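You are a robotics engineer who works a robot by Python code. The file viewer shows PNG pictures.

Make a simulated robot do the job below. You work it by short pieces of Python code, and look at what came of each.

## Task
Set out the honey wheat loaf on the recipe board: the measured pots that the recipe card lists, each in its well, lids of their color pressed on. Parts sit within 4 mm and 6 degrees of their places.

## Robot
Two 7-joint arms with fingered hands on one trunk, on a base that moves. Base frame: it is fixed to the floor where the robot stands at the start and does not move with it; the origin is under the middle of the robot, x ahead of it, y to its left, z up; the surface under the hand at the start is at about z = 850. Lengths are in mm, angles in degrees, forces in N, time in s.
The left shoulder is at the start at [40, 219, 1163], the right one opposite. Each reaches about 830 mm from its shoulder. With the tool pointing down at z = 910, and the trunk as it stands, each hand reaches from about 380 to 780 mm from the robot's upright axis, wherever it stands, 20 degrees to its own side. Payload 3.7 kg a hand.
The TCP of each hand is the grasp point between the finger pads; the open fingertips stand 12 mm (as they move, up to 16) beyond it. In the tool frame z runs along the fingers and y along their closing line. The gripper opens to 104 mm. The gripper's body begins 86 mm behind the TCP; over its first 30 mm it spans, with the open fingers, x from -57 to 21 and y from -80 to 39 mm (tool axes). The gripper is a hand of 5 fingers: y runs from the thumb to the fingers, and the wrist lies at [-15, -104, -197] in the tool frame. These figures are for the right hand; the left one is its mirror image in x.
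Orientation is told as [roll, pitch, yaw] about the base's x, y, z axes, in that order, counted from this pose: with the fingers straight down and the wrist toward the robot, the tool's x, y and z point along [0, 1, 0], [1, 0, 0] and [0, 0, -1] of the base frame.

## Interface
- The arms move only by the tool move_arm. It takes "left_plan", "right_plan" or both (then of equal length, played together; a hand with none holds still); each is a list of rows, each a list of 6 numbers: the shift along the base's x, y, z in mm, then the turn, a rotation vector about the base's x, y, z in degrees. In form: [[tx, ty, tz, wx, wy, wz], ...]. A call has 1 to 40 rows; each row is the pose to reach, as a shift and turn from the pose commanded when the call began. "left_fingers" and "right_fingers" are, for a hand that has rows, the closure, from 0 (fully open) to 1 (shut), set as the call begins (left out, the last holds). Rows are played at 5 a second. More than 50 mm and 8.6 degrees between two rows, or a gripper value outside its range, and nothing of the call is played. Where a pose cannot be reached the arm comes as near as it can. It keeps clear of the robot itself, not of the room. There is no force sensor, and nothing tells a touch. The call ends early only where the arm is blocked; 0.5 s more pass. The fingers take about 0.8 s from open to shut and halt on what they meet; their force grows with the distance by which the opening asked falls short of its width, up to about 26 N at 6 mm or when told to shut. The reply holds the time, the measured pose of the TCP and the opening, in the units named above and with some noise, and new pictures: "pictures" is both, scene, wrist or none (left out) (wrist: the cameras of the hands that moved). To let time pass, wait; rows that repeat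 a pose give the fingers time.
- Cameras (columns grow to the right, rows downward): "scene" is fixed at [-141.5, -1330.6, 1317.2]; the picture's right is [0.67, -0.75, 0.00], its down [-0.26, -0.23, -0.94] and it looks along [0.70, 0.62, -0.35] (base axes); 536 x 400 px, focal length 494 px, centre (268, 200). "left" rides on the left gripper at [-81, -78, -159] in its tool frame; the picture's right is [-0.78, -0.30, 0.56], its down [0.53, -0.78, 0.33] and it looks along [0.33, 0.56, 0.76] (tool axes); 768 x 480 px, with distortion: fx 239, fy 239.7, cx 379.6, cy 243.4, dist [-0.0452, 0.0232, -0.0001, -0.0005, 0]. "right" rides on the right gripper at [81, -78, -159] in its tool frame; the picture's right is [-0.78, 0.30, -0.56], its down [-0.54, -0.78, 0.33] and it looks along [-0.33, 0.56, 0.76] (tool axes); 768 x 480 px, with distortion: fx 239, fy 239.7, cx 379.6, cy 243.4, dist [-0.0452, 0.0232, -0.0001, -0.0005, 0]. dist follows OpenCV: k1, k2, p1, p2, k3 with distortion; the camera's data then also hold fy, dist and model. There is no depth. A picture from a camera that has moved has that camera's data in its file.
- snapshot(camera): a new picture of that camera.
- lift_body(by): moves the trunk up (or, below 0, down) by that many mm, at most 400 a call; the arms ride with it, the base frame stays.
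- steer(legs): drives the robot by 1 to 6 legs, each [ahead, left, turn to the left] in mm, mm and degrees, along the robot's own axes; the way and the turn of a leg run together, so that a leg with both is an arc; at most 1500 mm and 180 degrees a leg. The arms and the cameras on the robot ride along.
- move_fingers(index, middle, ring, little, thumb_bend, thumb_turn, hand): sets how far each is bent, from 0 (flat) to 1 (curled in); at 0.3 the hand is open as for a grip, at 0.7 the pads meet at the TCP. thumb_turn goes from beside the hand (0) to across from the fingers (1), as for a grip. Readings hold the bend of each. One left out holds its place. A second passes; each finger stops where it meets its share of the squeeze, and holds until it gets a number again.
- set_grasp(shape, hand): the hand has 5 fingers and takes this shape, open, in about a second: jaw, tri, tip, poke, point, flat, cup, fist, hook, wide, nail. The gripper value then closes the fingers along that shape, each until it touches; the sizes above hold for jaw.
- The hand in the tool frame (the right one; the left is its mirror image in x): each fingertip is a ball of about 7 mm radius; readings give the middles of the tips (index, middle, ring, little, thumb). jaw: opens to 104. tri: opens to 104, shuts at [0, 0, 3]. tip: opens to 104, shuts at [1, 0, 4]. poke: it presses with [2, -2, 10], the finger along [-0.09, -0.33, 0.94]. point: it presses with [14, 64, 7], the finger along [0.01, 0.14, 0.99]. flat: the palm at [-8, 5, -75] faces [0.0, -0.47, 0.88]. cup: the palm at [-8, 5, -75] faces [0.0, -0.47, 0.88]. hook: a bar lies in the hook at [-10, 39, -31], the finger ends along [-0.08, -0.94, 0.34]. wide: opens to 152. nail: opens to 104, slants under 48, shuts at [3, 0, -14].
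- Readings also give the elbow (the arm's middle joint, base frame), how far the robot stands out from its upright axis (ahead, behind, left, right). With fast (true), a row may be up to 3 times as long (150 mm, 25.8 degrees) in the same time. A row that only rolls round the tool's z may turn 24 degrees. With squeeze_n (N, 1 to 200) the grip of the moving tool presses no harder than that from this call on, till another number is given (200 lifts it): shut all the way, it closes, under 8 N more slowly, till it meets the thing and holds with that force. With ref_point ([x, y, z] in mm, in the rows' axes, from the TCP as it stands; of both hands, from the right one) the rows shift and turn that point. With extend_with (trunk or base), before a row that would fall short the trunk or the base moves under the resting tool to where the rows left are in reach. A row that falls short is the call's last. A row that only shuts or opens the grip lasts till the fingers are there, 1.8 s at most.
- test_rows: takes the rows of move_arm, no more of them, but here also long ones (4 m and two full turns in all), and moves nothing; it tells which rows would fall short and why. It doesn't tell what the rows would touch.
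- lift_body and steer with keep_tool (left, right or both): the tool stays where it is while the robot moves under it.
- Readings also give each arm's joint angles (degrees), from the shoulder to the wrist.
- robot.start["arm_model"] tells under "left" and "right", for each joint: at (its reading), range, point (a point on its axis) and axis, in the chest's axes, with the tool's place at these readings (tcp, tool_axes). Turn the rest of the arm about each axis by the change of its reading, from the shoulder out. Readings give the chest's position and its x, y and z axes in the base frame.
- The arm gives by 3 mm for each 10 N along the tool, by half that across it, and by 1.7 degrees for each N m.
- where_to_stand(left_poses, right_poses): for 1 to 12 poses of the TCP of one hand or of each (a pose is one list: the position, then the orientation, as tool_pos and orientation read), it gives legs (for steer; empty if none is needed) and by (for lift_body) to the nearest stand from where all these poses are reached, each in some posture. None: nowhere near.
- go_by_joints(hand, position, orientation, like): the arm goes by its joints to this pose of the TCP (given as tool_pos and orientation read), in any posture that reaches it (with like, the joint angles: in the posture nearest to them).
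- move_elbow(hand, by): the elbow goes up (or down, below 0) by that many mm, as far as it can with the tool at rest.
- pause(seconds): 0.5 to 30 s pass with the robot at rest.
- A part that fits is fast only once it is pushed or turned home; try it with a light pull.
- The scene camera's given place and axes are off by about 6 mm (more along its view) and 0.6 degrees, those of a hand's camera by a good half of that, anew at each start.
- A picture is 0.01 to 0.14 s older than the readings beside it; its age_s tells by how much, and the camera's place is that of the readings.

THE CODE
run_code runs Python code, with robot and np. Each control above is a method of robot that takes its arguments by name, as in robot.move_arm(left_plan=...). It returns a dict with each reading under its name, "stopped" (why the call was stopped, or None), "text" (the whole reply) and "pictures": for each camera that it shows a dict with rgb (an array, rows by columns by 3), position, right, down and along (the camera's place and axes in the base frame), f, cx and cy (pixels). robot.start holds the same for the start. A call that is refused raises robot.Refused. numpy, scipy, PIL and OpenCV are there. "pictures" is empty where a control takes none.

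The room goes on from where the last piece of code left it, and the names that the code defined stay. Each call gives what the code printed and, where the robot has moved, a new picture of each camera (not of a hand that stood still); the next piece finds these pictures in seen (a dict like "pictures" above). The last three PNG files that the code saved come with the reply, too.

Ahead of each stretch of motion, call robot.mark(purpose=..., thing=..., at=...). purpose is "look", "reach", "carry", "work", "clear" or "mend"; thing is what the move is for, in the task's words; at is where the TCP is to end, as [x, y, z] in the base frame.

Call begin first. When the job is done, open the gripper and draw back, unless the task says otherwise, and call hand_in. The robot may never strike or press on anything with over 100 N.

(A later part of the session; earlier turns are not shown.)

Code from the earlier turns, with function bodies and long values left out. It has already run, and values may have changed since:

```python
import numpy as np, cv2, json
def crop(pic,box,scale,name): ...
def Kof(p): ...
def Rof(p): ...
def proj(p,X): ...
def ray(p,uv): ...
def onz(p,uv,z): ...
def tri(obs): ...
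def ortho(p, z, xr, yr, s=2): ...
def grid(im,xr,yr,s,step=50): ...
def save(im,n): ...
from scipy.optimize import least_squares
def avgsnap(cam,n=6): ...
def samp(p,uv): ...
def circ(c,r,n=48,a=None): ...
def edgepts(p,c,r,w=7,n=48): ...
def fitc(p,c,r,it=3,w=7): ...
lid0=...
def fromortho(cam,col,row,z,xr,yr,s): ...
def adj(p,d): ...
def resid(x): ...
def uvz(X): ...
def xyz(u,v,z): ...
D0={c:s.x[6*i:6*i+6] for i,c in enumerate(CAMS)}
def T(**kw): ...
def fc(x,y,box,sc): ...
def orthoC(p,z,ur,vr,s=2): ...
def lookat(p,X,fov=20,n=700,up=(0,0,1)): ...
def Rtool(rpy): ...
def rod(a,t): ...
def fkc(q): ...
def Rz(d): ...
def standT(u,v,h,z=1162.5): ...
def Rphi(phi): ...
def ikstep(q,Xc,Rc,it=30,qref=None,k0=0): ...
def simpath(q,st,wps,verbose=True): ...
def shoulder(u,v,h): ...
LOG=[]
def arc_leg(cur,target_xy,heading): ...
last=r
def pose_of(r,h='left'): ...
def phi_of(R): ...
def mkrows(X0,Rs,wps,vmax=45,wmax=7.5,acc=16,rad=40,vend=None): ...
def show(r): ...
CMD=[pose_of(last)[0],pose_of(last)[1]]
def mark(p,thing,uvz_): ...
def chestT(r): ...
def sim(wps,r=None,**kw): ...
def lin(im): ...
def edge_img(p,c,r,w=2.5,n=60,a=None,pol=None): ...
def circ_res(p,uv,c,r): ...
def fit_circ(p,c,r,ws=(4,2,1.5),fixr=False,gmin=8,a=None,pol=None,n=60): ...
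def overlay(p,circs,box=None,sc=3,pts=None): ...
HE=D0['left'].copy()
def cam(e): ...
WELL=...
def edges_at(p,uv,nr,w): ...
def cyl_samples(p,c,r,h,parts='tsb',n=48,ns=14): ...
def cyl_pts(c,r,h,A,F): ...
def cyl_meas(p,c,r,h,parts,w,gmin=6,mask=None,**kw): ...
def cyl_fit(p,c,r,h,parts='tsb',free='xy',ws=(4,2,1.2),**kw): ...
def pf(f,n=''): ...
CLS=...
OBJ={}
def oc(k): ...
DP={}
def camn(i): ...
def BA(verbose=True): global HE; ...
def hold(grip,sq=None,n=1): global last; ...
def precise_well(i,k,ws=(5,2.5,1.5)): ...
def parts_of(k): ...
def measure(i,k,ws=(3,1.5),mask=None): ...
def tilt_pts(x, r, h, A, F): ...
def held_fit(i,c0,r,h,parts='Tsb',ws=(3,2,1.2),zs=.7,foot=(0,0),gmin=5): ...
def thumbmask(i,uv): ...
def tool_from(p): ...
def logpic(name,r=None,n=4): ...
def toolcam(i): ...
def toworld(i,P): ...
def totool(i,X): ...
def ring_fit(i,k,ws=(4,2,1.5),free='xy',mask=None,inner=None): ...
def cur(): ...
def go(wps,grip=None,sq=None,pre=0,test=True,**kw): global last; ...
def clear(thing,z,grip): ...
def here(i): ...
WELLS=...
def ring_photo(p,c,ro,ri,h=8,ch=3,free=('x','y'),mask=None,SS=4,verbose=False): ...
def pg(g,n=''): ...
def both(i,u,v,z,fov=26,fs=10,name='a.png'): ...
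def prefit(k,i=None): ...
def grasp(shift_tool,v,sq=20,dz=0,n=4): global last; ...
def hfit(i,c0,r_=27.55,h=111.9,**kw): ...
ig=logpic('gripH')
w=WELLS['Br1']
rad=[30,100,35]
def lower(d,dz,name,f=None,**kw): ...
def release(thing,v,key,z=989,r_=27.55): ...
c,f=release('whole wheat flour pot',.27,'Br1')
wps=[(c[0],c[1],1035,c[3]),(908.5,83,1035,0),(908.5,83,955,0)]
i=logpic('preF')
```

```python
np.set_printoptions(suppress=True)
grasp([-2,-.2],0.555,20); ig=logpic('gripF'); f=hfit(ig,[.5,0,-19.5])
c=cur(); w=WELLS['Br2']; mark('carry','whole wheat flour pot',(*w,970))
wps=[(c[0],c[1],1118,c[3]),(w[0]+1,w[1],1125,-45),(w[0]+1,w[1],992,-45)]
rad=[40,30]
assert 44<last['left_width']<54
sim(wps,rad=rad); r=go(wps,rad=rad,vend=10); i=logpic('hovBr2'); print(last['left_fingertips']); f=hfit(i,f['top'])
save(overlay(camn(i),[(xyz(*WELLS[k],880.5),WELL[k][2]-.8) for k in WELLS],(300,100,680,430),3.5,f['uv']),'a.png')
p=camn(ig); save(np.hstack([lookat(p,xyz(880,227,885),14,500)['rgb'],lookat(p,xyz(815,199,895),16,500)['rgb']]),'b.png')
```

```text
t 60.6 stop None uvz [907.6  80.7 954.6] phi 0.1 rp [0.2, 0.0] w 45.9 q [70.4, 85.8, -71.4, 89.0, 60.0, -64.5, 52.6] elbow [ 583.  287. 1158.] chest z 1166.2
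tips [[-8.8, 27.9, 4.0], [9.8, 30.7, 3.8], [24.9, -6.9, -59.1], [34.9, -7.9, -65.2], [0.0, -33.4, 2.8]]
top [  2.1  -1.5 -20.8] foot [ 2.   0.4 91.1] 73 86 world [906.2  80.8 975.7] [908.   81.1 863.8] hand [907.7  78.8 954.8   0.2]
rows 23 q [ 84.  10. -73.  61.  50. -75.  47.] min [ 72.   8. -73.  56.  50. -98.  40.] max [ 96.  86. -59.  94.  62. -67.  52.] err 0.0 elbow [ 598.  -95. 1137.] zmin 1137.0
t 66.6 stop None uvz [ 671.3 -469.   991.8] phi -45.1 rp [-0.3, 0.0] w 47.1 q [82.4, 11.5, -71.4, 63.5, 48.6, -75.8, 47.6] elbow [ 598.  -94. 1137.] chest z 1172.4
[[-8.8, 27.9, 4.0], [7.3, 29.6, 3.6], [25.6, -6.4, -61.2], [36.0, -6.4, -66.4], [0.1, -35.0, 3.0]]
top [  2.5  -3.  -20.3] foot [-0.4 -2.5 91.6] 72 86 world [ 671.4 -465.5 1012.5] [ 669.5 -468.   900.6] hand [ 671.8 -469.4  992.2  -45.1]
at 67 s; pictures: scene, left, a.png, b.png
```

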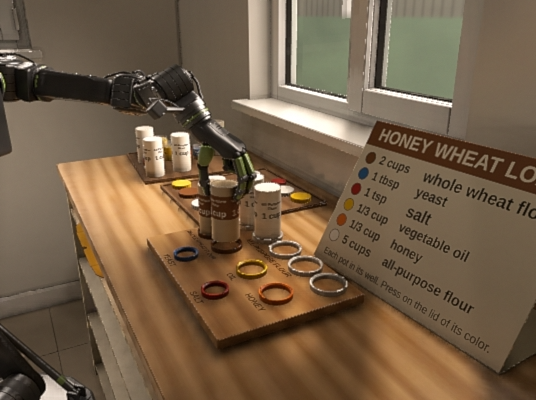

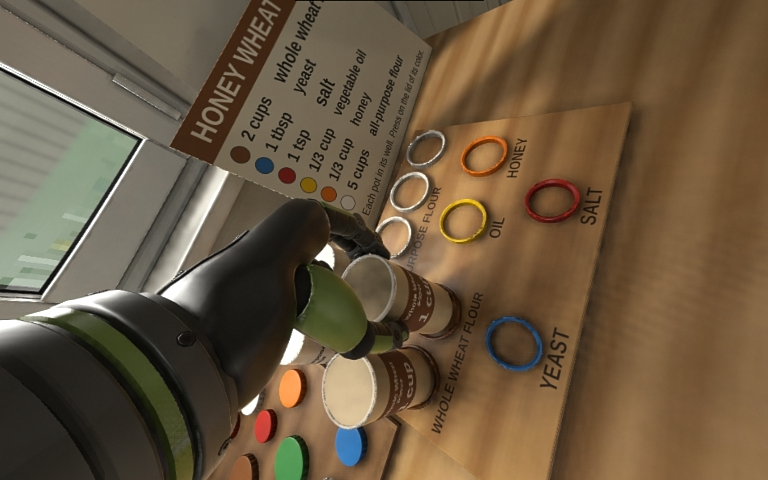

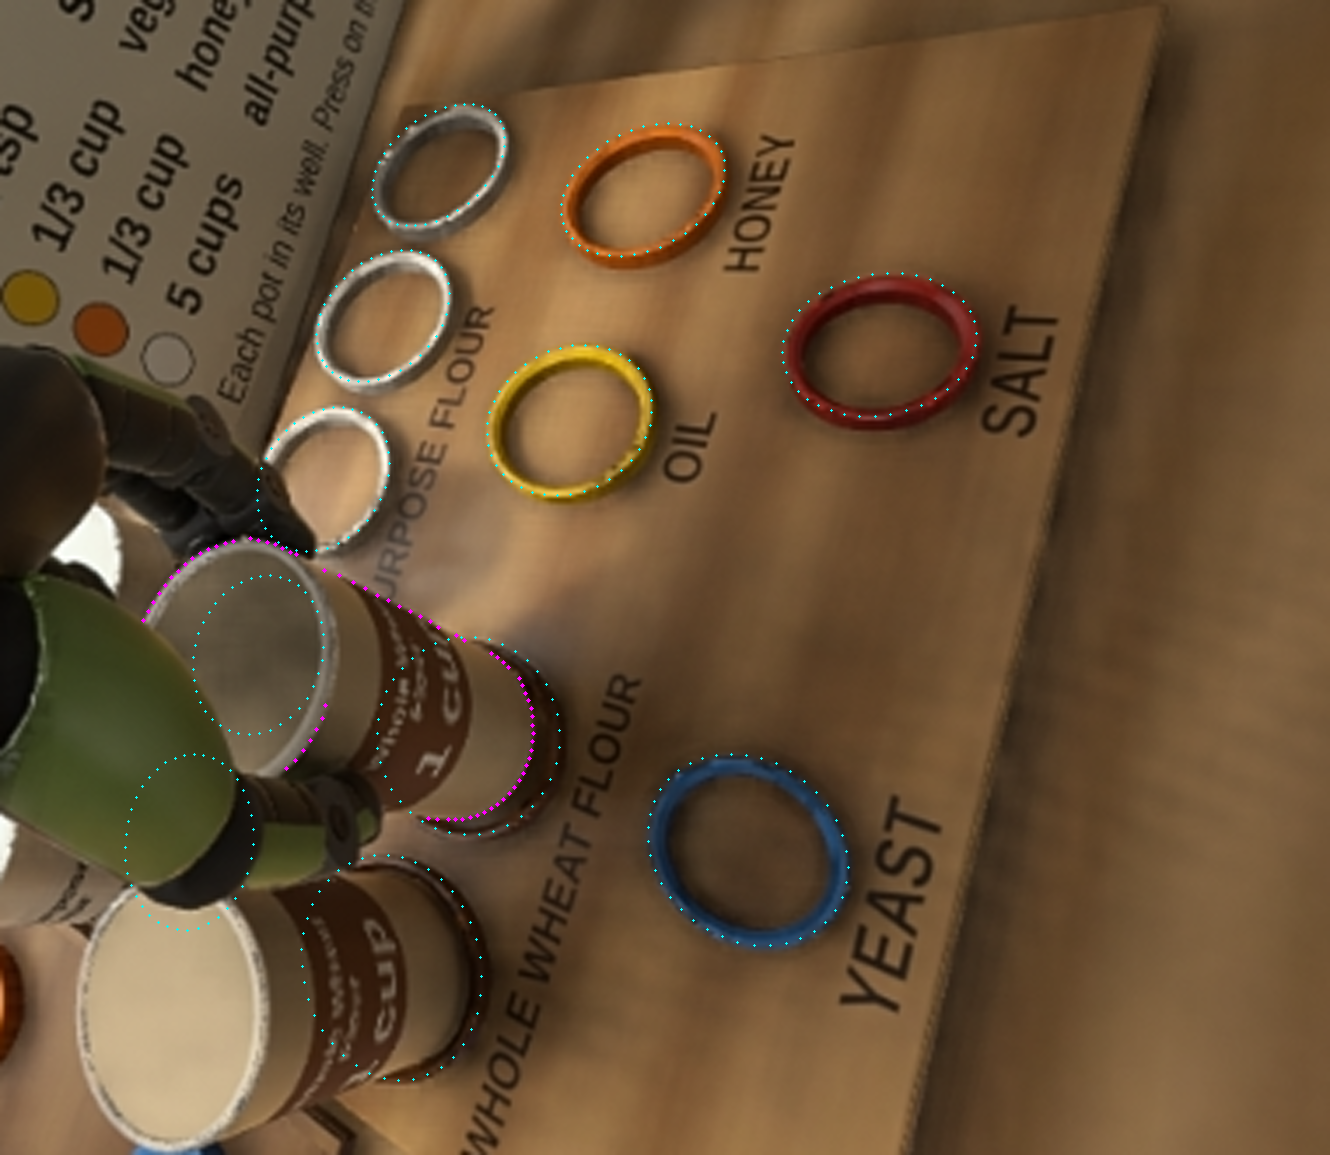

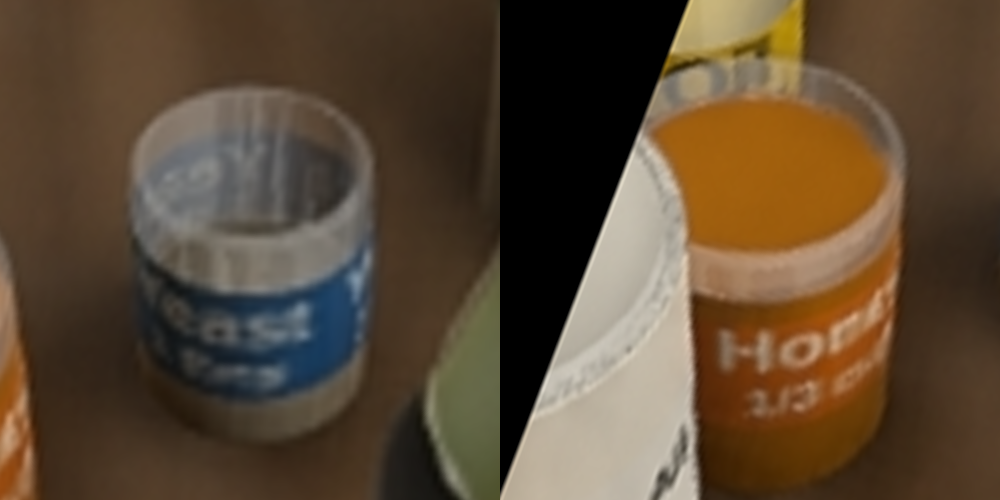

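```python
i=lower((2.0,0.7),-22,'setBr2'); both(i,*WELLS['Br2'],900)
print([(j,l['name']) for j,l in enumerate(LOG)])
idx={l['name']:j for j,l in enumerate(LOG)}
def multi_fit(views,c,r_,h,parts='Tsb',free='xyzr',ws=(3,2,1.2),gmin=4):
    x=dict(x=c[0],y=c[1],z=c[2],r=r_,h=h); cams=[camn(j) for j in views]
    for w in ws:
        M=[cyl_meas(p,[x['x'],x['y'],x['z']],x['r'],x['h'],parts,w,gmin=gmin,mask=(lambda A,F,uv,j=j:~thumbmask(j,uv))) for j,p in zip(views,cams)]
        def f(v):
            y=dict(x); y.update(zip(free,v)); return np.concatenate([((proj(p,cyl_pts([y['x'],y['y'],y['z']],y['r'],y['h'],A,F))-m)*nr).sum(1) for p,(A,F,m,nr) in zip(cams,M)])
        s=least_squares(f,[x[k] for k in free],loss='cauchy',f_scale=.5); x.update(zip(free,s.x))
    return dict(c=np.array([x['x'],x['y'],x['z']]),r=x['r'],h=x['h'],n=int((abs(s.fun)<.7).sum()),N=len(s.fun),e=np.median(abs(s.fun)))
fy=multi_fit([idx[k] for k in('hovD','preD','gripD','preH','gripH','preF','gripF')],xyz(880,226,902),19.5,44,'ts'); pf(fy,'yeast')
fh=multi_fit([idx[k] for k in('hovD','preD','gripD','preE','preF')],xyz(816,198,921),23.8,63,'ts'); pf(fh,'honey')
fo=multi_fit([idx[k] for k in('way1','hovD','preD','gripD')],xyz(807,351,921),23.8,63,'ts',ws=(5,3,2,1.2)); pf(fo,'oil2')
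ims=[]
for j,f_ in [(idx['preF'],fy),(idx['preD'],fy),(idx['preF'],fh),(idx['preD'],fo)]:
    q=lookat(camn(j),f_['c']-[0,0,20],17,380); ims.append(overlay(q,[(f_['c'],f_['r']),(f_['c']*[1,1,0]+[0,0,856],f_['r'])],sc=1))
save(np.hstack(ims),'b.png')
```

```text
t 67.7 stop None uvz [ 673.7 -469.1  970.2] phi -45.1 rp [-0.3, 0.0] w 47.1 q [80.3, 11.9, -71.9, 63.6, 47.2, -74.0, 48.0] elbow [ 600.  -89. 1123.] chest z 1172.4
hand [ 675.2 -467.1  970.2  -45.1] cmd [ 675.5 -467.3  970. ]
[(0, 'start'), (1, 'stand1'), (2, 'way1'), (3, 'hovD'), (4, 'preD'), (5, 'gripD'), (6, 'hovW1'), (7, 'setW1'), (8, 'relW1'), (9, 'preE'), (10, 'gripE'), (11, 'hovW2'), (12, 'setW2'), (13, 'relW2'), (14, 'preH'), (15, 'gripH'), (16, 'hovBr1'), (17, 'setBr1'), (18, 'relBr1'), (19, 'preF'), (20, 'gripF'), (21, 'hovBr2'), (22, 'setBr2')]
yeast (array([880.4, 227.1, 901.6]), 'r', np.float64(19.04), 'h', 44, 'n', 234, 267, 'e', np.float64(0.25))
honey (array([815.3, 198. , 920.3]), 'r', np.float64(23.41), 'h', 63, 'n', 162, 189, 'e', np.float64(0.2))
oil2 (array([799.4, 354.4, 915.1]), 'r', np.float64(21.33), 'h', 63, 'n', 29, 42, 'e', np.float64(0.41))
at 68 s; pictures: scene, left, a.png, b.png
```

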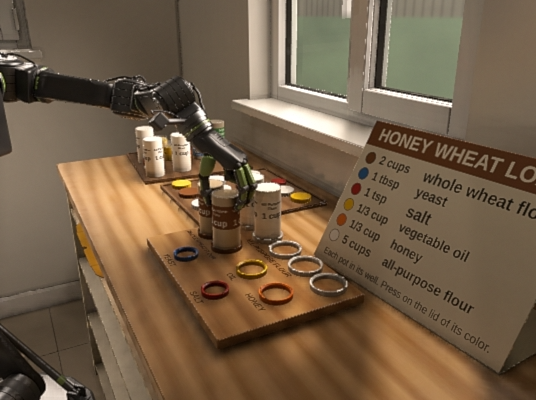

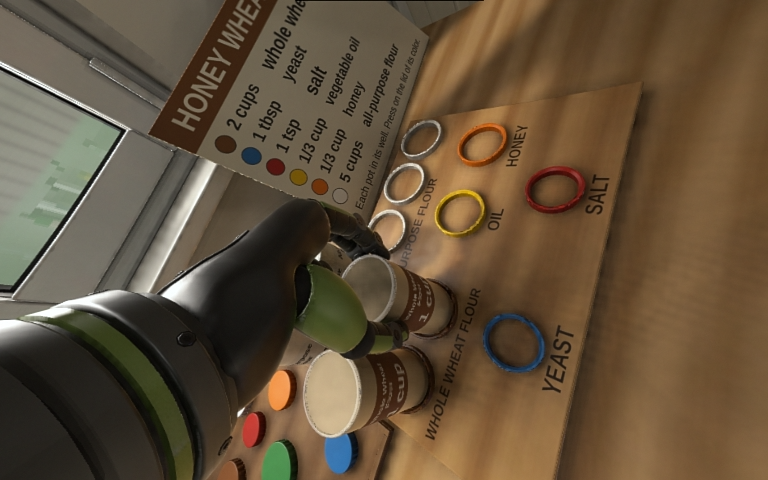

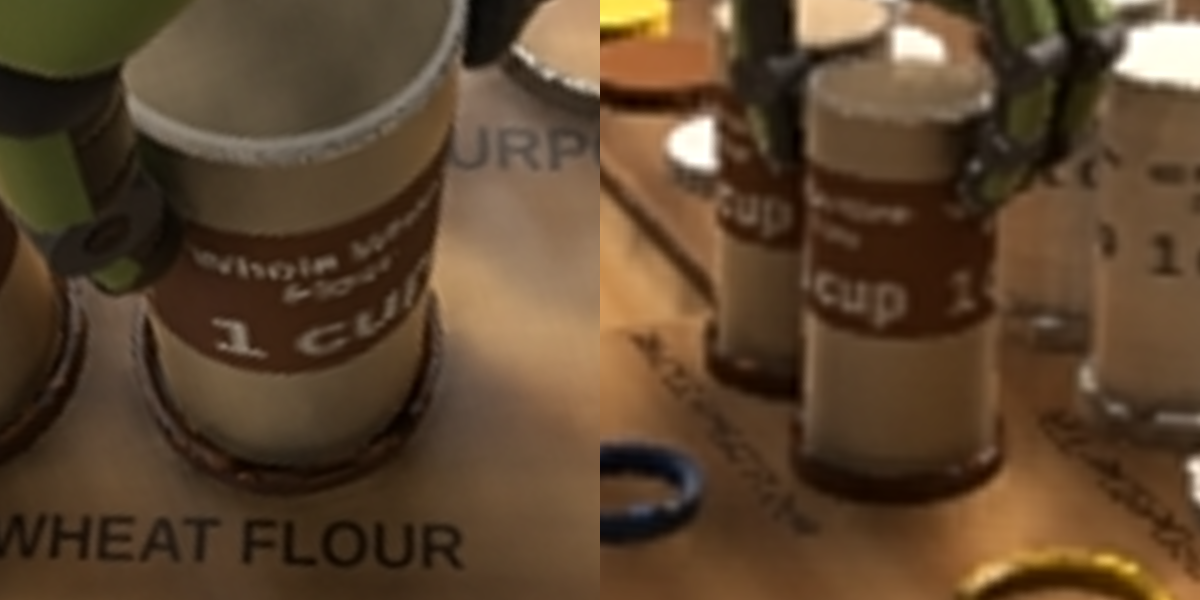

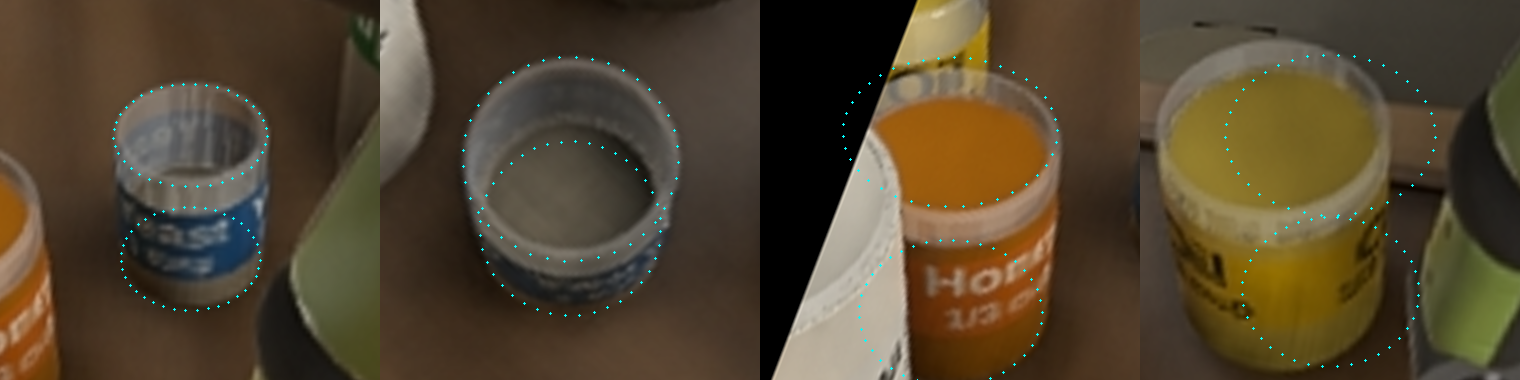

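```python
def release(thing,v,key):
    c=cur(); mark('clear',thing,c); hold(v); i=logpic('rel'+key); print(here(i)); return c
c=release('whole wheat flour pot',.27,'Br2')
mark('reach','yeast pot',(880.4,227.1,888))
wps=[(c[0],c[1],1040,c[3]),(820,-100,1040,15),(880.8,226.5,1020,80),(880.8,226.5,985,80)]
rad=[28,120,25]
sim(wps,rad=rad); r=go(wps,rad=rad,vend=12); i=logpic('hovY'); print(here(i))
f=cyl_fit(camn(i),fy['c'],19.04,43,'ts','xy',mask=lambda A,F,uv:~thumbmask(i,uv)); pf(f); print(totool(i,f['c']).round(1))
g=cyl_fit(camn(i),*oc('potG'),'tsb','xy'); pf(g,'rye'); print(totool(i,g['c']).round(1))
sc=avgsnap('scene',4)[0]
save(np.hstack([overlay(camn(i),[(f['c'],19.04)],(300,180,600,480),2.5,f['uv']),lookat(adj(sc,D0['scene']),xyz(880,227,1010),12,750)['rgb']]),'a.png')
```

```text
t 68.9 stop None uvz [ 673.5 -469.2  970. ] phi -45.1 rp [-0.3, 0.0] w 78.0 q [80.3, 11.8, -71.9, 63.5, 47.2, -73.9, 48.1] elbow [ 600.  -89. 1123.] chest z 1172.4
tips [[-9.2, 45.2, 4.3], [8.1, 45.3, 4.7], [24.9, -6.8, -56.2], [35.7, -7.8, -62.8], [0.4, -46.2, 3.4]]
[ 675.  -467.2  970.   -45.1]
rows 28 q [  69.   82.  -64.   75.   51. -108.  107.] min [  69.   11.  -72.   62.   47. -114.   46.] max [ 86.  82. -62.  99.  51. -75. 107.] err 0.0 elbow [ 596.  275. 1159.] zmin 1133.0
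t 75.6 stop None uvz [879.8 226.6 985.7] phi 80.0 rp [0.2, 0.2] w 77.9 q [66.4, 82.0, -59.7, 74.7, 49.8, -109.1, 106.4] elbow [ 596.  276. 1157.] chest z 1170.5
[882.1 226.  985.1  79.9]
 (array([882.2, 230. , 901.6]), 'r', 19.04, 'h', 43, 'n', 49, 51, 'e', np.float64(0.14))
[ 0.3  4.2 83.5]
rye (array([958.7, 251. , 972.7]), 'r', np.float64(27.55), 'h', np.float64(111.9), 'n', 61, 67, 'e', np.float64(0.18))
[-71.1  38.   12.2]
at 76 s; pictures: scene, left, a.png
```

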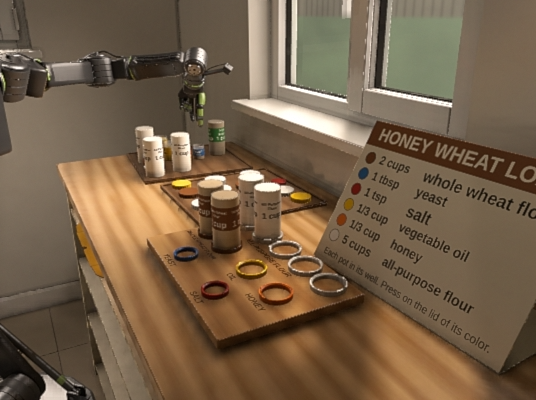

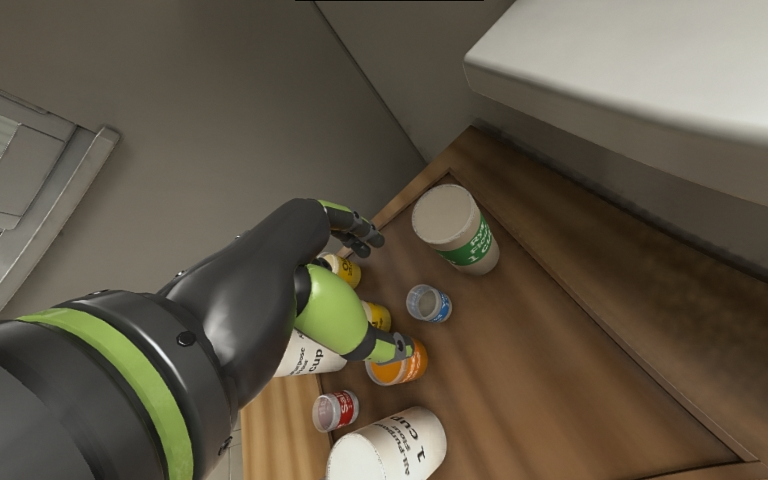

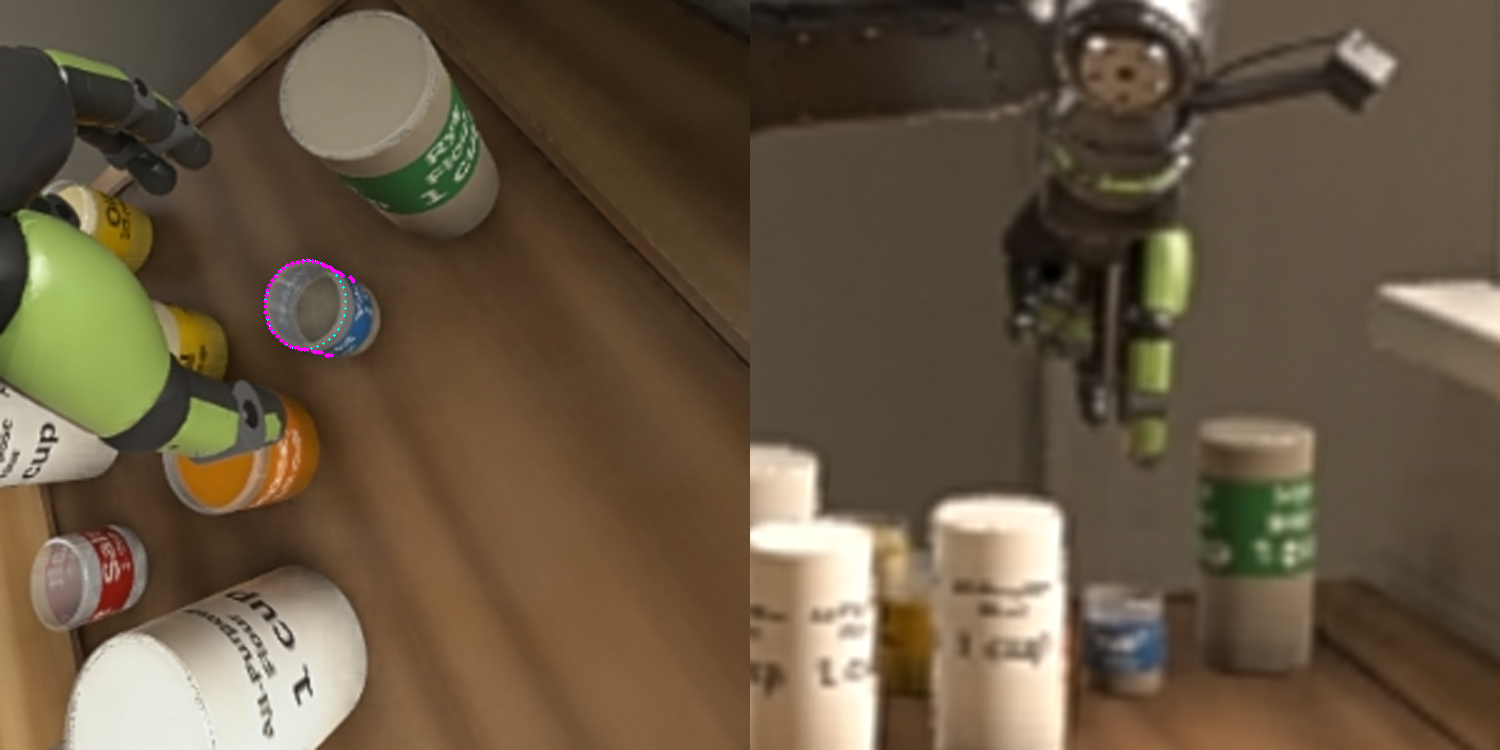

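```python
idx={l['name']:j for j,l in enumerate(LOG)}
CLS['potS']=dict(z=901.6,r=19.04,h=43); OBJ['syeast']=dict(xy=fy['c'][:2].copy(),cls='potS')
def parts_of(k):
    if k.startswith('lid'): return 'T'
    if k.startswith('well'): return 'tb'
    return 'ts'
VIS={0:['lid'+k for k in lid0 if k!='Y2']+['potA','potB','potF','potH','potG'],1:['lidY1','lidB1'],2:['lid'+k for k in lid0]+['potA','potB','potF'],3:['potD','potE','potG','potF','syeast'],
4:['potE','potG','potF','syeast'],5:['potE','potG','potF','syeast'],6:['lidBL','lidG','lidR1','lidB2','lidW1','lidW3'],7:['lidBL','lidG','lidR1','lidB2'],9:['potF','lidW4'],11:['lidY2','lidW5','lidR1','lidR2'],14:['potG','syeast','potH'],
16:['lidBL','lidG','lidW1','lidW3','lidB2'],17:['lidBL','lidG','lidW1','lidW3','lidB2'],19:['lidW4','lidR2','lidB2','lidW2','syeast'],21:['lidO','lidR1','lidG'],idx['hovY']:['potG','potC','syeast']}
MEAS={}
import inspect
def BA(verbose=True,sp=.7,sr=.06,fixHE=False):
    global HE
    ims=sorted({i for i,k in MEAS}); obs=sorted({k for i,k in MEAS}); cl=sorted({OBJ[k]['cls'] for k in obs})
    x0=np.r_[HE,np.concatenate([DP.get(i,np.zeros(6)) for i in ims]),np.concatenate([OBJ[k]['xy'] for k in obs]),np.concatenate([[CLS[c][a] for a in 'zrh'] for c in cl])]
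    n1=6+6*len(ims); n2=n1+2*len(obs); items=list(MEAS.items())
    def blk(x,key,M):
        i,k=key; A,F,m,nr=M; j=obs.index(k); jc=cl.index(OBJ[k]['cls']); ji=ims.index(i)
        cols=np.r_[0:6,6+6*ji:12+6*ji,n1+2*j:n1+2*j+2,n2+3*jc:n2+3*jc+3]
        def g(v): return ((proj(adj(adj(LOG[i]['p'],v[:6]),v[6:12]),cyl_pts([v[12],v[13],v[14]],v[15],v[16],A,F))-m)*nr).sum(1)
        v=x[cols]; e=g(v); J=np.stack([(g(v+d)-e)/.01 for d in np.eye(17)*.01],1); return cols,e,J
    pw=np.r_[1/np.array([3.5,3.5,5,.35,.35,.35]),np.tile(1/np.array([sp,sp,sp,sr,sr,sr]),len(ims)),np.full(n2-n1,1e-2),np.full(len(x0)-n2,.1)]
    pm=np.r_[np.zeros(n1),x0[n1:]]; x=x0.copy()
    for it in range(5):
        Hs=np.diag(pw**2); g_=pw**2*(x-pm)
        for key,M in items:
            cols,e,J=blk(x,key,M); w=1/(1+(e/.4)**2)/.6**2
            Hs[np.ix_(cols,cols)]+=J.T@(J*w[:,None]); g_[cols]+=J.T@(w*e)
        x-=np.linalg.solve(Hs,g_)
    HE=x[:6].copy()
    for j,i in enumerate(ims): DP[i]=x[6+6*j:12+6*j].copy()
    for j,k in enumerate(obs): OBJ[k]['xy']=x[n1+2*j:n1+2*j+2].copy()
    for j,c in enumerate(cl): CLS[c]=dict(zip('zrh',x[n2+3*j:n2+3*j+3]))
    sd=np.sqrt(np.diag(np.linalg.inv(Hs)))
    if verbose:
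        print('HE',HE.round(2),'sd',sd[:6].round(2)); 
        for i in ims: print(i,LOG[i]['name'],DP[i].round(2))
        for c in cl: print(c,{a:round(float(b),2) for a,b in CLS[c].items()})
HEold=HE.copy(); oldpos=toolcam(0)['position']
for it in range(2):
    for j,ks in VIS.items():
        for k in ks: measure(j,k,ws=(4,2,1.5),mask=lambda A,F,uv,j=j:~thumbmask(j,uv))
    BA(it==1)
print('mount shift in tool',(toolcam(0)['position']-oldpos).round(1))
for k in OBJ:
    if not k.startswith('well'): print(k,uvz(oc(k)[0]).round(1),end='; ')
i=idx['hovY']; f=cyl_fit(camn(i),*oc('syeast'),'ts','xy'); print('\nyeast in tool',totool(i,f['c']).round(1))
p=camn(i); save(np.hstack([lookat(p,xyz(704,195,880),12,500)['rgb'],lookat(p,xyz(782,350,885),13,500)['rgb'],lookat(p,xyz(797,262,885),14,500)['rgb']]),'a.png')
```

```text
HE [ 0.25  2.13 -0.97  0.41  0.03 -0.3 ] sd [1.75 1.13 2.36 0.04 0.03 0.05]
0 start [ 0.84 -0.56 -0.38  0.04  0.01  0.02]
1 stand1 [-0.13 -0.15  0.07  0.01 -0.    0.01]
2 way1 [ 0.68 -0.69 -0.58  0.03  0.02  0.  ]
3 hovD [-0.76  0.14  0.85 -0.02 -0.05 -0.01]
4 preD [-0.44  0.21  0.08 -0.02  0.01  0.  ]
5 gripD [-0.13  0.1   0.48 -0.03  0.02 -0.02]
6 hovW1 [ 0.02  0.41 -1.15 -0.04 -0.02  0.01]
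7 setW1 [ 0.81  0.48 -0.09 -0.01  0.02 -0.03]
9 preE [ 0.56 -0.03 -0.76  0.01  0.01 -0.03]
11 hovW2 [ 0.1  -0.12  0.35  0.01  0.01  0.  ]
14 preH [ 1.23 -1.39  0.8   0.03  0.05 -0.03]
16 hovBr1 [ 0.41 -0.16  0.43  0.01  0.01 -0.02]
17 setBr1 [-1.11 -0.15 -0.34 -0.   -0.04  0.05]
19 preF [-1.08  1.58  0.72 -0.   -0.01  0.02]
21 hovBr2 [-0.19 -0.02  0.02  0.   -0.01 -0.  ]
24 hovY [-0.79  0.43 -0.49 -0.02 -0.02  0.01]
lidL {'z': 870.19, 'r': 29.62, 'h': -0.0}
lidM {'z': 870.22, 'r': 26.09, 'h': 0.0}
lidS {'z': 870.27, 'r': 21.01, 'h': -0.0}
potL {'z': 971.51, 'r': 27.55, 'h': 112.52}
potS {'z': 901.95, 'r': 18.96, 'h': 42.87}
mount shift in tool [ 2.6 -0.6  1. ]
lidY1 [729.2 -23.7 870.2]; lidB1 [ 726.8 -100.   870.2]; lidW1 [ 727.4 -197.2  870.2]; lidBL [ 727.4 -276.9  870.3]; lidW2 [826.7 -37.  870.2]; lidW3 [ 807.4 -117.4  870.2]; lidG [ 807.3 -197.3  870.2]; lidO [ 861.2 -271.8  870.2]; lidB2 [ 887.3 -117.6  870.2]; lidR1 [ 887.2 -197.3  870.3]; lidW4 [937.9 -39.3 870.2]; lidR2 [ 978.  -140.6  870.3]; lidW5 [ 952.6 -209.4  870.2]; lidY2 [ 967.  -277.   870.2]; potA [694.7 116.5 971.5]; potB [712.3 269.  971.5]; potC [785.5 128.9 971.5]; potD [873.6 293.9 971.5]; potE [927.  165.4 971.5]; potF [907.2  84.8 971.5]; potG [955.3 251.5 971.5]; potH [970.1 345.4 971.5]; syeast [878.9 229.4 901.9]; 
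yeast in tool [ 2.6  3.3 83.9]
at 76 s; pictures: a.png
```

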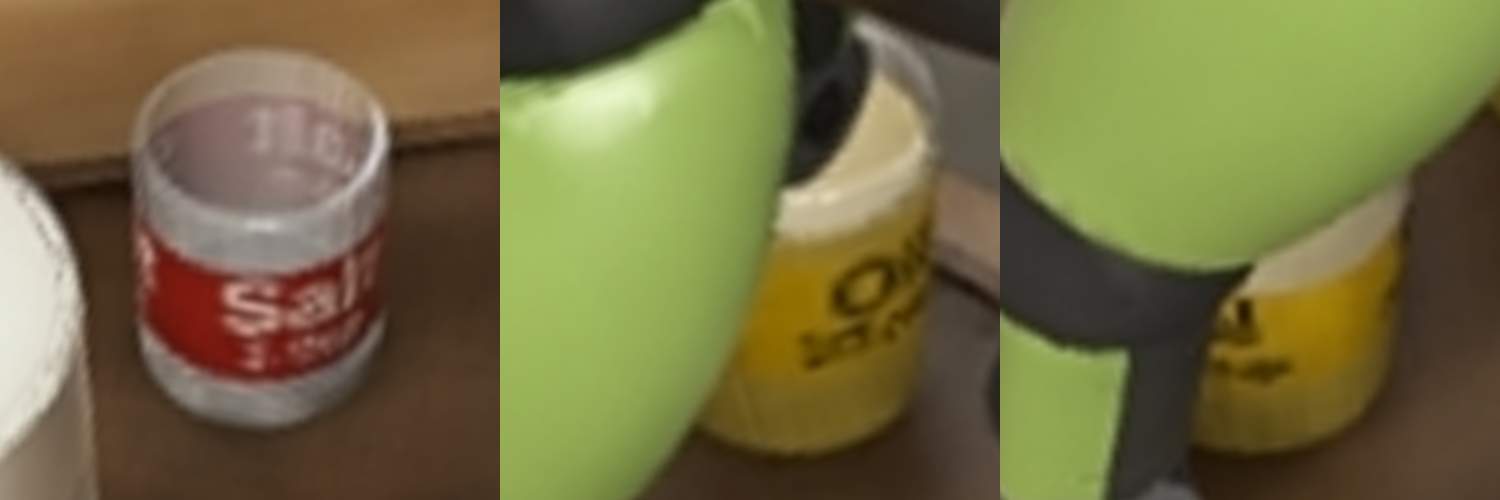

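```python
def shifted(dtool,dz=0):
    c=cur(); d=uvz(CMD[1]@np.r_[dtool[0],dtool[1],0]); return c+[d[0],d[1],dz,0]
t=shifted([1.8,3.0]); 
wps=[t+[0,0,-30,0],t+[0,0,-97,0]]
sim(wps,rad=15); r=go(wps,rad=15,grip=.44,vend=10,vmax=30); i=logpic('preY')
f=cyl_fit(camn(i),*oc('syeast'),'ts','xy',mask=lambda A,F,uv:~thumbmask(i,uv)); pf(f); print('in tool',totool(i,f['c']).round(1),here(i))
g=cyl_fit(camn(i),*oc('potG'),'tsb','xy'); pf(g,'rye')
save(overlay(camn(i),[(f['c'],19.04)],(300,150,600,420),4,f['uv']),'a.png')
```

```text
rows 5 q [ 56.  80. -65.  73.  54. -96. 115.] min [  56.   80.  -65.   73.   50. -108.  108.] max [ 65.  82. -60.  75.  54. -96. 115.] err 0.0 elbow [ 597.  275. 1137.] zmin 1137.0
t 77.1 stop None uvz [878.6 229.7 889.1] phi 80.0 rp [0.2, 0.2] w 57.8 q [54.7, 80.7, -63.9, 72.7, 54.0, -95.7, 114.9] elbow [ 594.  272. 1140.] chest z 1170.5
 (array([877.7, 228.9, 901.9]), 'r', np.float64(18.96), 'h', np.float64(42.9), 'n', 39, 45, 'e', np.float64(0.13))
in tool [  0.9  -0.3 -13.1] [878.5 229.  888.8  79.9]
rye (array([953.7, 250.9, 971.5]), 'r', np.float64(27.55), 'h', np.float64(112.5), 'n', 48, 66, 'e', np.float64(0.33))
at 77 s; pictures: scene, left, a.png
```

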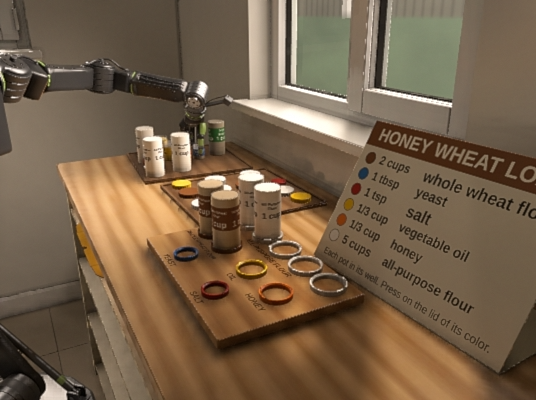

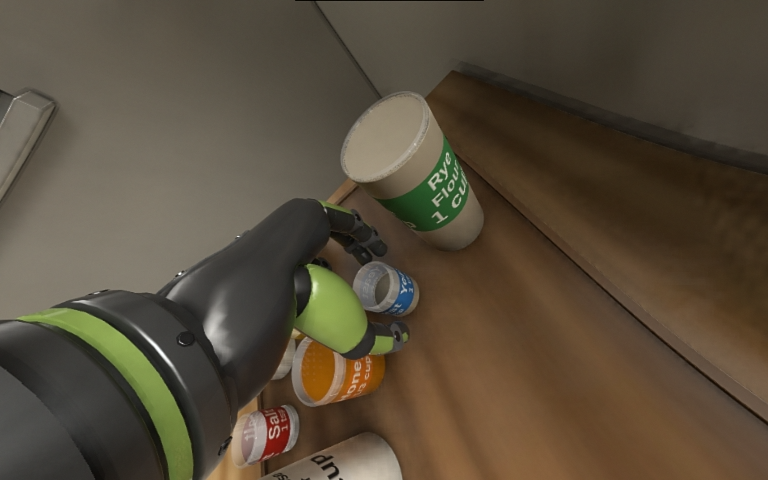

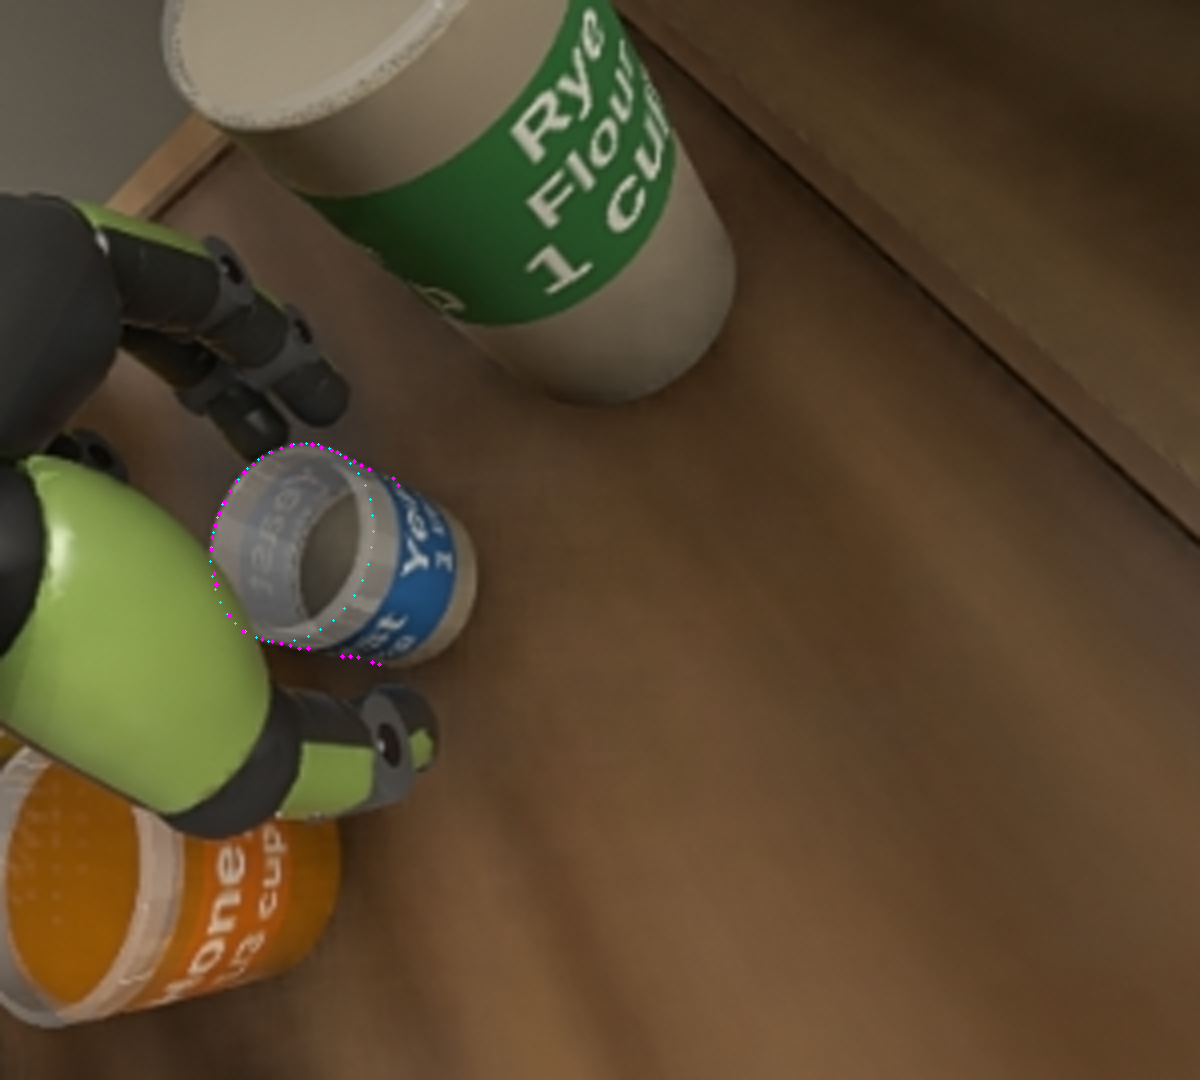

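```python
RO={'W':(32.6,28.6),'B':(32.3,28.5),'o':(29.3,25),'h':(29.3,25),'y':(24.1,20),'s':(24.1,20)}
def wfit(j,k,z=880,c=None,mask=None):
    ro,ri=RO[k[0]]; g=ring_photo(camn(j),xyz(*(c if c is not None else WELLS[k]),z),ro,ri,h=8,SS=3,mask=mask); return g['uv'][:2]
res={}
for j,ks in [(6,['W3','W4','W5','oil','honey','yeast']),(11,['W3','W4','W5','oil','honey','yeast','salt']),(16,['W3','W4','W5','oil','honey','yeast','salt']),(21,['W4','W5','oil','honey','yeast','salt'])]:
    for k in ks: res.setdefault(k,[]).append(wfit(j,k,c=np.array(WELLS[k])+[0,1.5]))
for k,v in res.items(): print(k,np.round(v,1).tolist()); WELLS[k]=tuple(np.mean(v,0))
hold(.707,12); ig=logpic('gripY'); f=hfit(ig,[.5,0,-13.1],18.96,43,parts='tsb',zs=.3)
c=cur(); w=WELLS['yeast']; mark('carry','yeast pot',(*w,905))
wps=[(c[0],c[1],1050,c[3]),(740,-120,1050,-30),(*w,1040,-122),(*w,926,-122)]
rad=[35,120,25]
assert 27<last['left_width']<37
sim(wps,rad=rad); r=go(wps,rad=rad,vend=10); i=logpic('hovYw'); f=hfit(i,f['top'],18.96,43,parts='tsb',zs=.3)
save(overlay(camn(i),[(xyz(*WELLS[k],880),RO[k[0]][0]) for k in WELLS],(300,180,540,420),5,f['uv']),'a.png')
```

```text
W3 [[767.2, -543.0], [766.6, -542.5], [768.0, -543.2]]
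W4 [[766.1, -619.8], [765.6, -619.1], [766.9, -619.5], [766.4, -619.3]]
W5 [[765.3, -696.4], [764.4, -695.8], [766.1, -696.3], [765.5, -695.5]]
oil [[671.6, -582.3], [671.1, -581.6], [672.3, -581.9], [672.3, -581.5]]
honey [[670.3, -678.2], [669.6, -677.4], [671.1, -677.7], [671.0, -677.0]]
yeast [[586.2, -463.8], [585.6, -462.9], [586.9, -463.7], [587.1, -463.4]]
salt [[583.6, -616.1], [585.1, -616.2], [585.2, -616.0]]
t 78.4 stop None uvz [878.6 229.5 889.5] phi 80.0 rp [0.2, 0.1] w 31.5 q [54.7, 80.7, -63.8, 72.8, 54.0, -95.7, 114.9] elbow [ 594.  272. 1140.] chest z 1170.5
tips [[-9.0, 22.7, 4.4], [8.3, 21.3, 3.4], [25.2, -6.5, -60.4], [36.5, -7.6, -65.6], [-0.1, -23.2, 2.1]]
top [  0.8   1.4 -13.2] foot [ 0.4  0.3 29.8] 65 66 world [878.1 230.4 902.5] [878.  229.2 859.5] hand [878.5 228.9 889.3  79.9]
rows 40 q [ 82.  10. -84.  50. 107. -62. -47.] min [  56.   10.  -94.   50.   48. -114.  -47.] max [107.  85. -59. 117. 109. -60. 114.] err 0.0 elbow [ 596.  -95. 1131.] zmin 1131.0
Traceback (most recent call last):
  File "code38", line 14, in <module>
    sim(wps,rad=rad); r=go(wps,rad=rad,vend=10); i=logpic('hovYw'); f=hfit(i,f['top'],18.96,43,parts='tsb',zs=.3)
                        ~~^^^^^^^^^^^^^^^^^^^^^
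  File "code23", line 6, in go
    t=robot.test_rows(left_plan=rows)
Refused: the rows must be a list of 1 to 40 entries
at 78 s; pictures: scene, left
```

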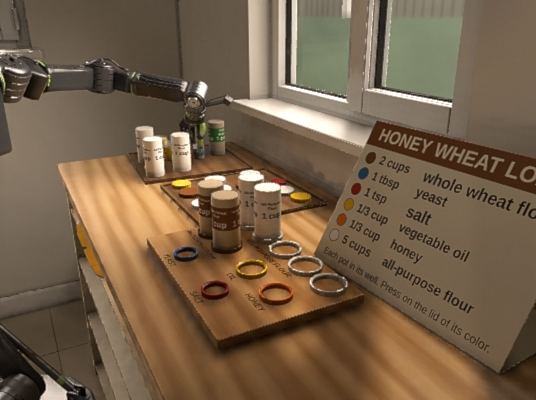

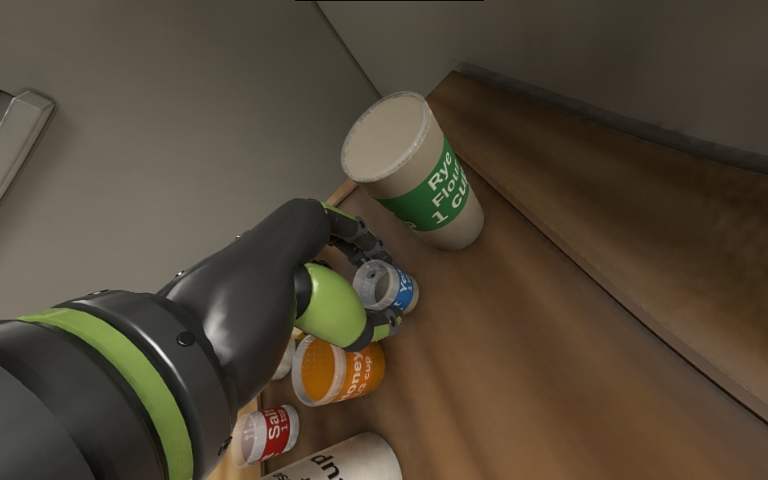

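```python
PHI=[phi_of(CMD[1])]
def mkrows(X0,Rs,wps,vmax=45,wmax=8,acc=16,rad=40,vend=None):
    ph0=phi_of(Rs); P=[np.r_[uvz(X0),ph0]]+[np.array(w,float) for w in wps]
    sc=np.array([1,1,1,vmax/wmax]); P=[p*sc for p in P]; pts=[P[0]]
    for i in range(1,len(P)-1):
        a,b,c=P[i-1],P[i],P[i+1]; la=np.linalg.norm(b-a); lc=np.linalg.norm(c-b)
        rr=rad[i-1] if isinstance(rad,(list,tuple)) else rad
        da=min(rr,la*(.9 if i==1 else .5)); dc=min(rr,lc*(.9 if i==len(P)-2 else .5))
        p0=b+(a-b)*da/max(la,1e-6); p2=b+(c-b)*dc/max(lc,1e-6)
        for t in np.linspace(0,1,9): pts.append((1-t)**2*p0+2*t*(1-t)*b+t*t*p2)
    pts.append(P[-1]); pts=np.array(pts); dd=np.diff(pts,axis=0)
    s=np.r_[0,np.cumsum(np.maximum(np.linalg.norm(dd[:,:3],axis=1),abs(dd[:,3])))]; L=s[-1]
    ve=acc if vend is None else vend; n=1
    while True:
        st=np.minimum(vmax,np.minimum(acc*np.arange(1,n+1),ve*np.arange(n,0,-1)))
        if st.sum()>=L: break
        n+=1
    ss=np.cumsum(st)/st.sum()*L
    Q=np.stack([np.interp(ss,s,pts[:,k]) for k in range(4)],1)/sc
    return [[float(a) for a in np.r_[xyz(*q[:3])-X0,0,0,q[3]-ph0]] for q in Q],Q
sim(wps,rad=rad,vend=10); r=go(wps,rad=rad,vend=10); i=logpic('hovYw'); f=hfit(i,f['top'],18.96,43,parts='tsb',zs=.3)
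save(overlay(camn(i),[(xyz(*WELLS[k],880),RO[k[0]][0]) for k in WELLS],(300,180,540,420),5,f['uv']),'a.png')
```

```text
rows 34 q [ 82.  10. -83.  50. 106. -62. -46.] min [  56.   10.  -92.   50.   48. -114.  -46.] max [105.  85. -59. 117. 108. -61. 114.] err 0.0 elbow [ 595.  -95. 1129.] zmin 1129.0
t 86.5 stop None uvz [ 586.  -465.7  925.4] phi -121.9 rp [-0.1, -0.1] w 31.6 q [77.6, 10.7, -72.9, 52.3, 96.6, -65.9, -44.6] elbow [ 594.  -91. 1113.] chest z 1171.6
top [  0.6   0.5 -13.4] foot [-0.5 -0.3 29.6] 69 70 world [ 586.4 -464.5  939.5] [ 585.9 -463.3  896.5] hand [ 586.2 -463.7  926.1 -121.9]
at 87 s; pictures: scene, left, a.png
```

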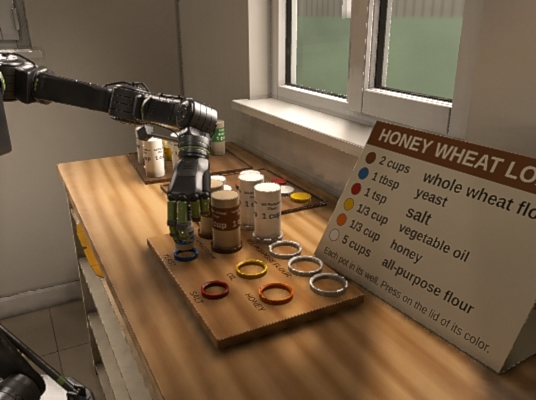

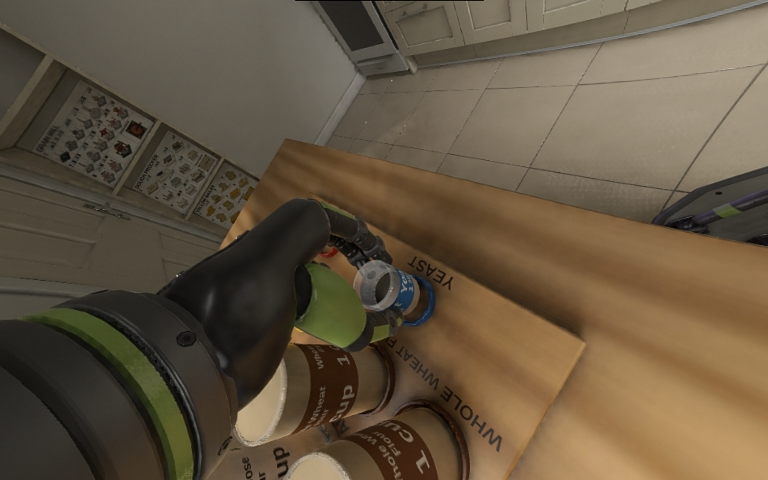

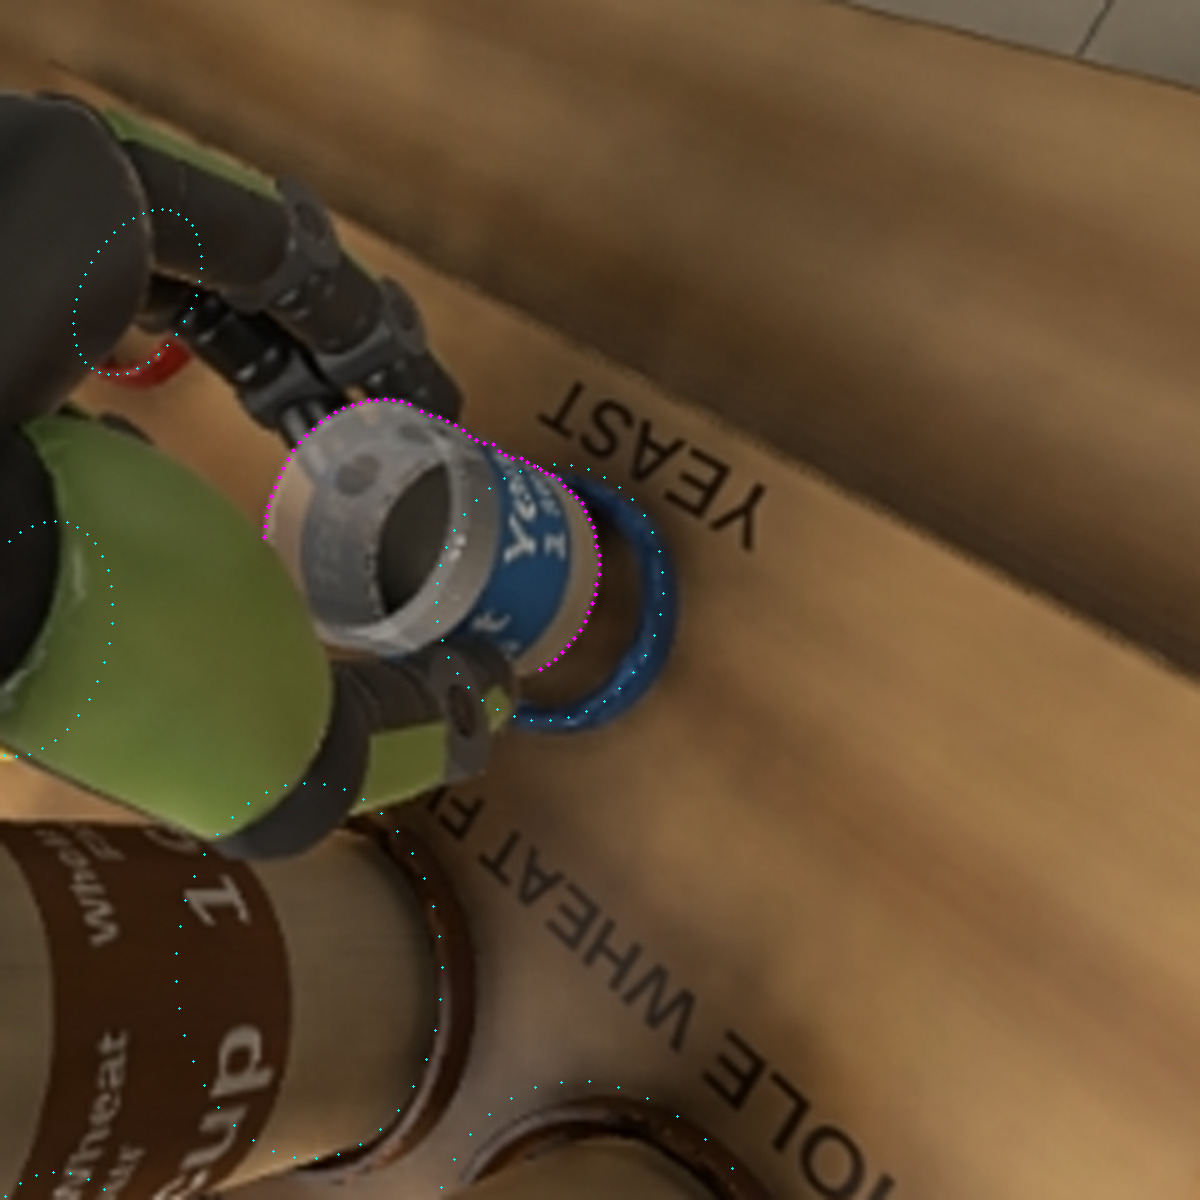

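```python
def heldmask(j,f,r_):
    p=toolcam(j); P=np.vstack([proj(p,circ(f['top'],r_+1.5)),proj(p,circ(f['foot'],r_+1.5))]).astype(np.float32); hull=cv2.convexHull(P)
    return lambda uv:np.array([cv2.pointPolygonTest(hull,(float(a),float(b)),False)<0 for a,b in uv])&~thumbmask(j,uv)
wv=wfit(i,'yeast',mask=heldmask(i,f,19)); d=wv-f['fw'][:2]; print(wv,d)
assert np.linalg.norm(d)<4
i=lower(d,-22,'setY'); both(i,*WELLS['yeast'],890,20,7)
```

```text
[ 587.05772718 -463.60944801] [ 1.15937011 -0.34228973]
t 87.8 stop None uvz [ 586.3 -464.1  904.7] phi -121.9 rp [-0.1, -0.1] w 31.8 q [75.6, 10.1, -72.8, 50.8, 95.9, -64.6, -46.5] elbow [ 589.  -94. 1100.] chest z 1171.6
hand [ 587.5 -463.7  903.9 -122. ] cmd [ 587.6 -463.8  904. ]
at 88 s; pictures: scene, left, a.png
```

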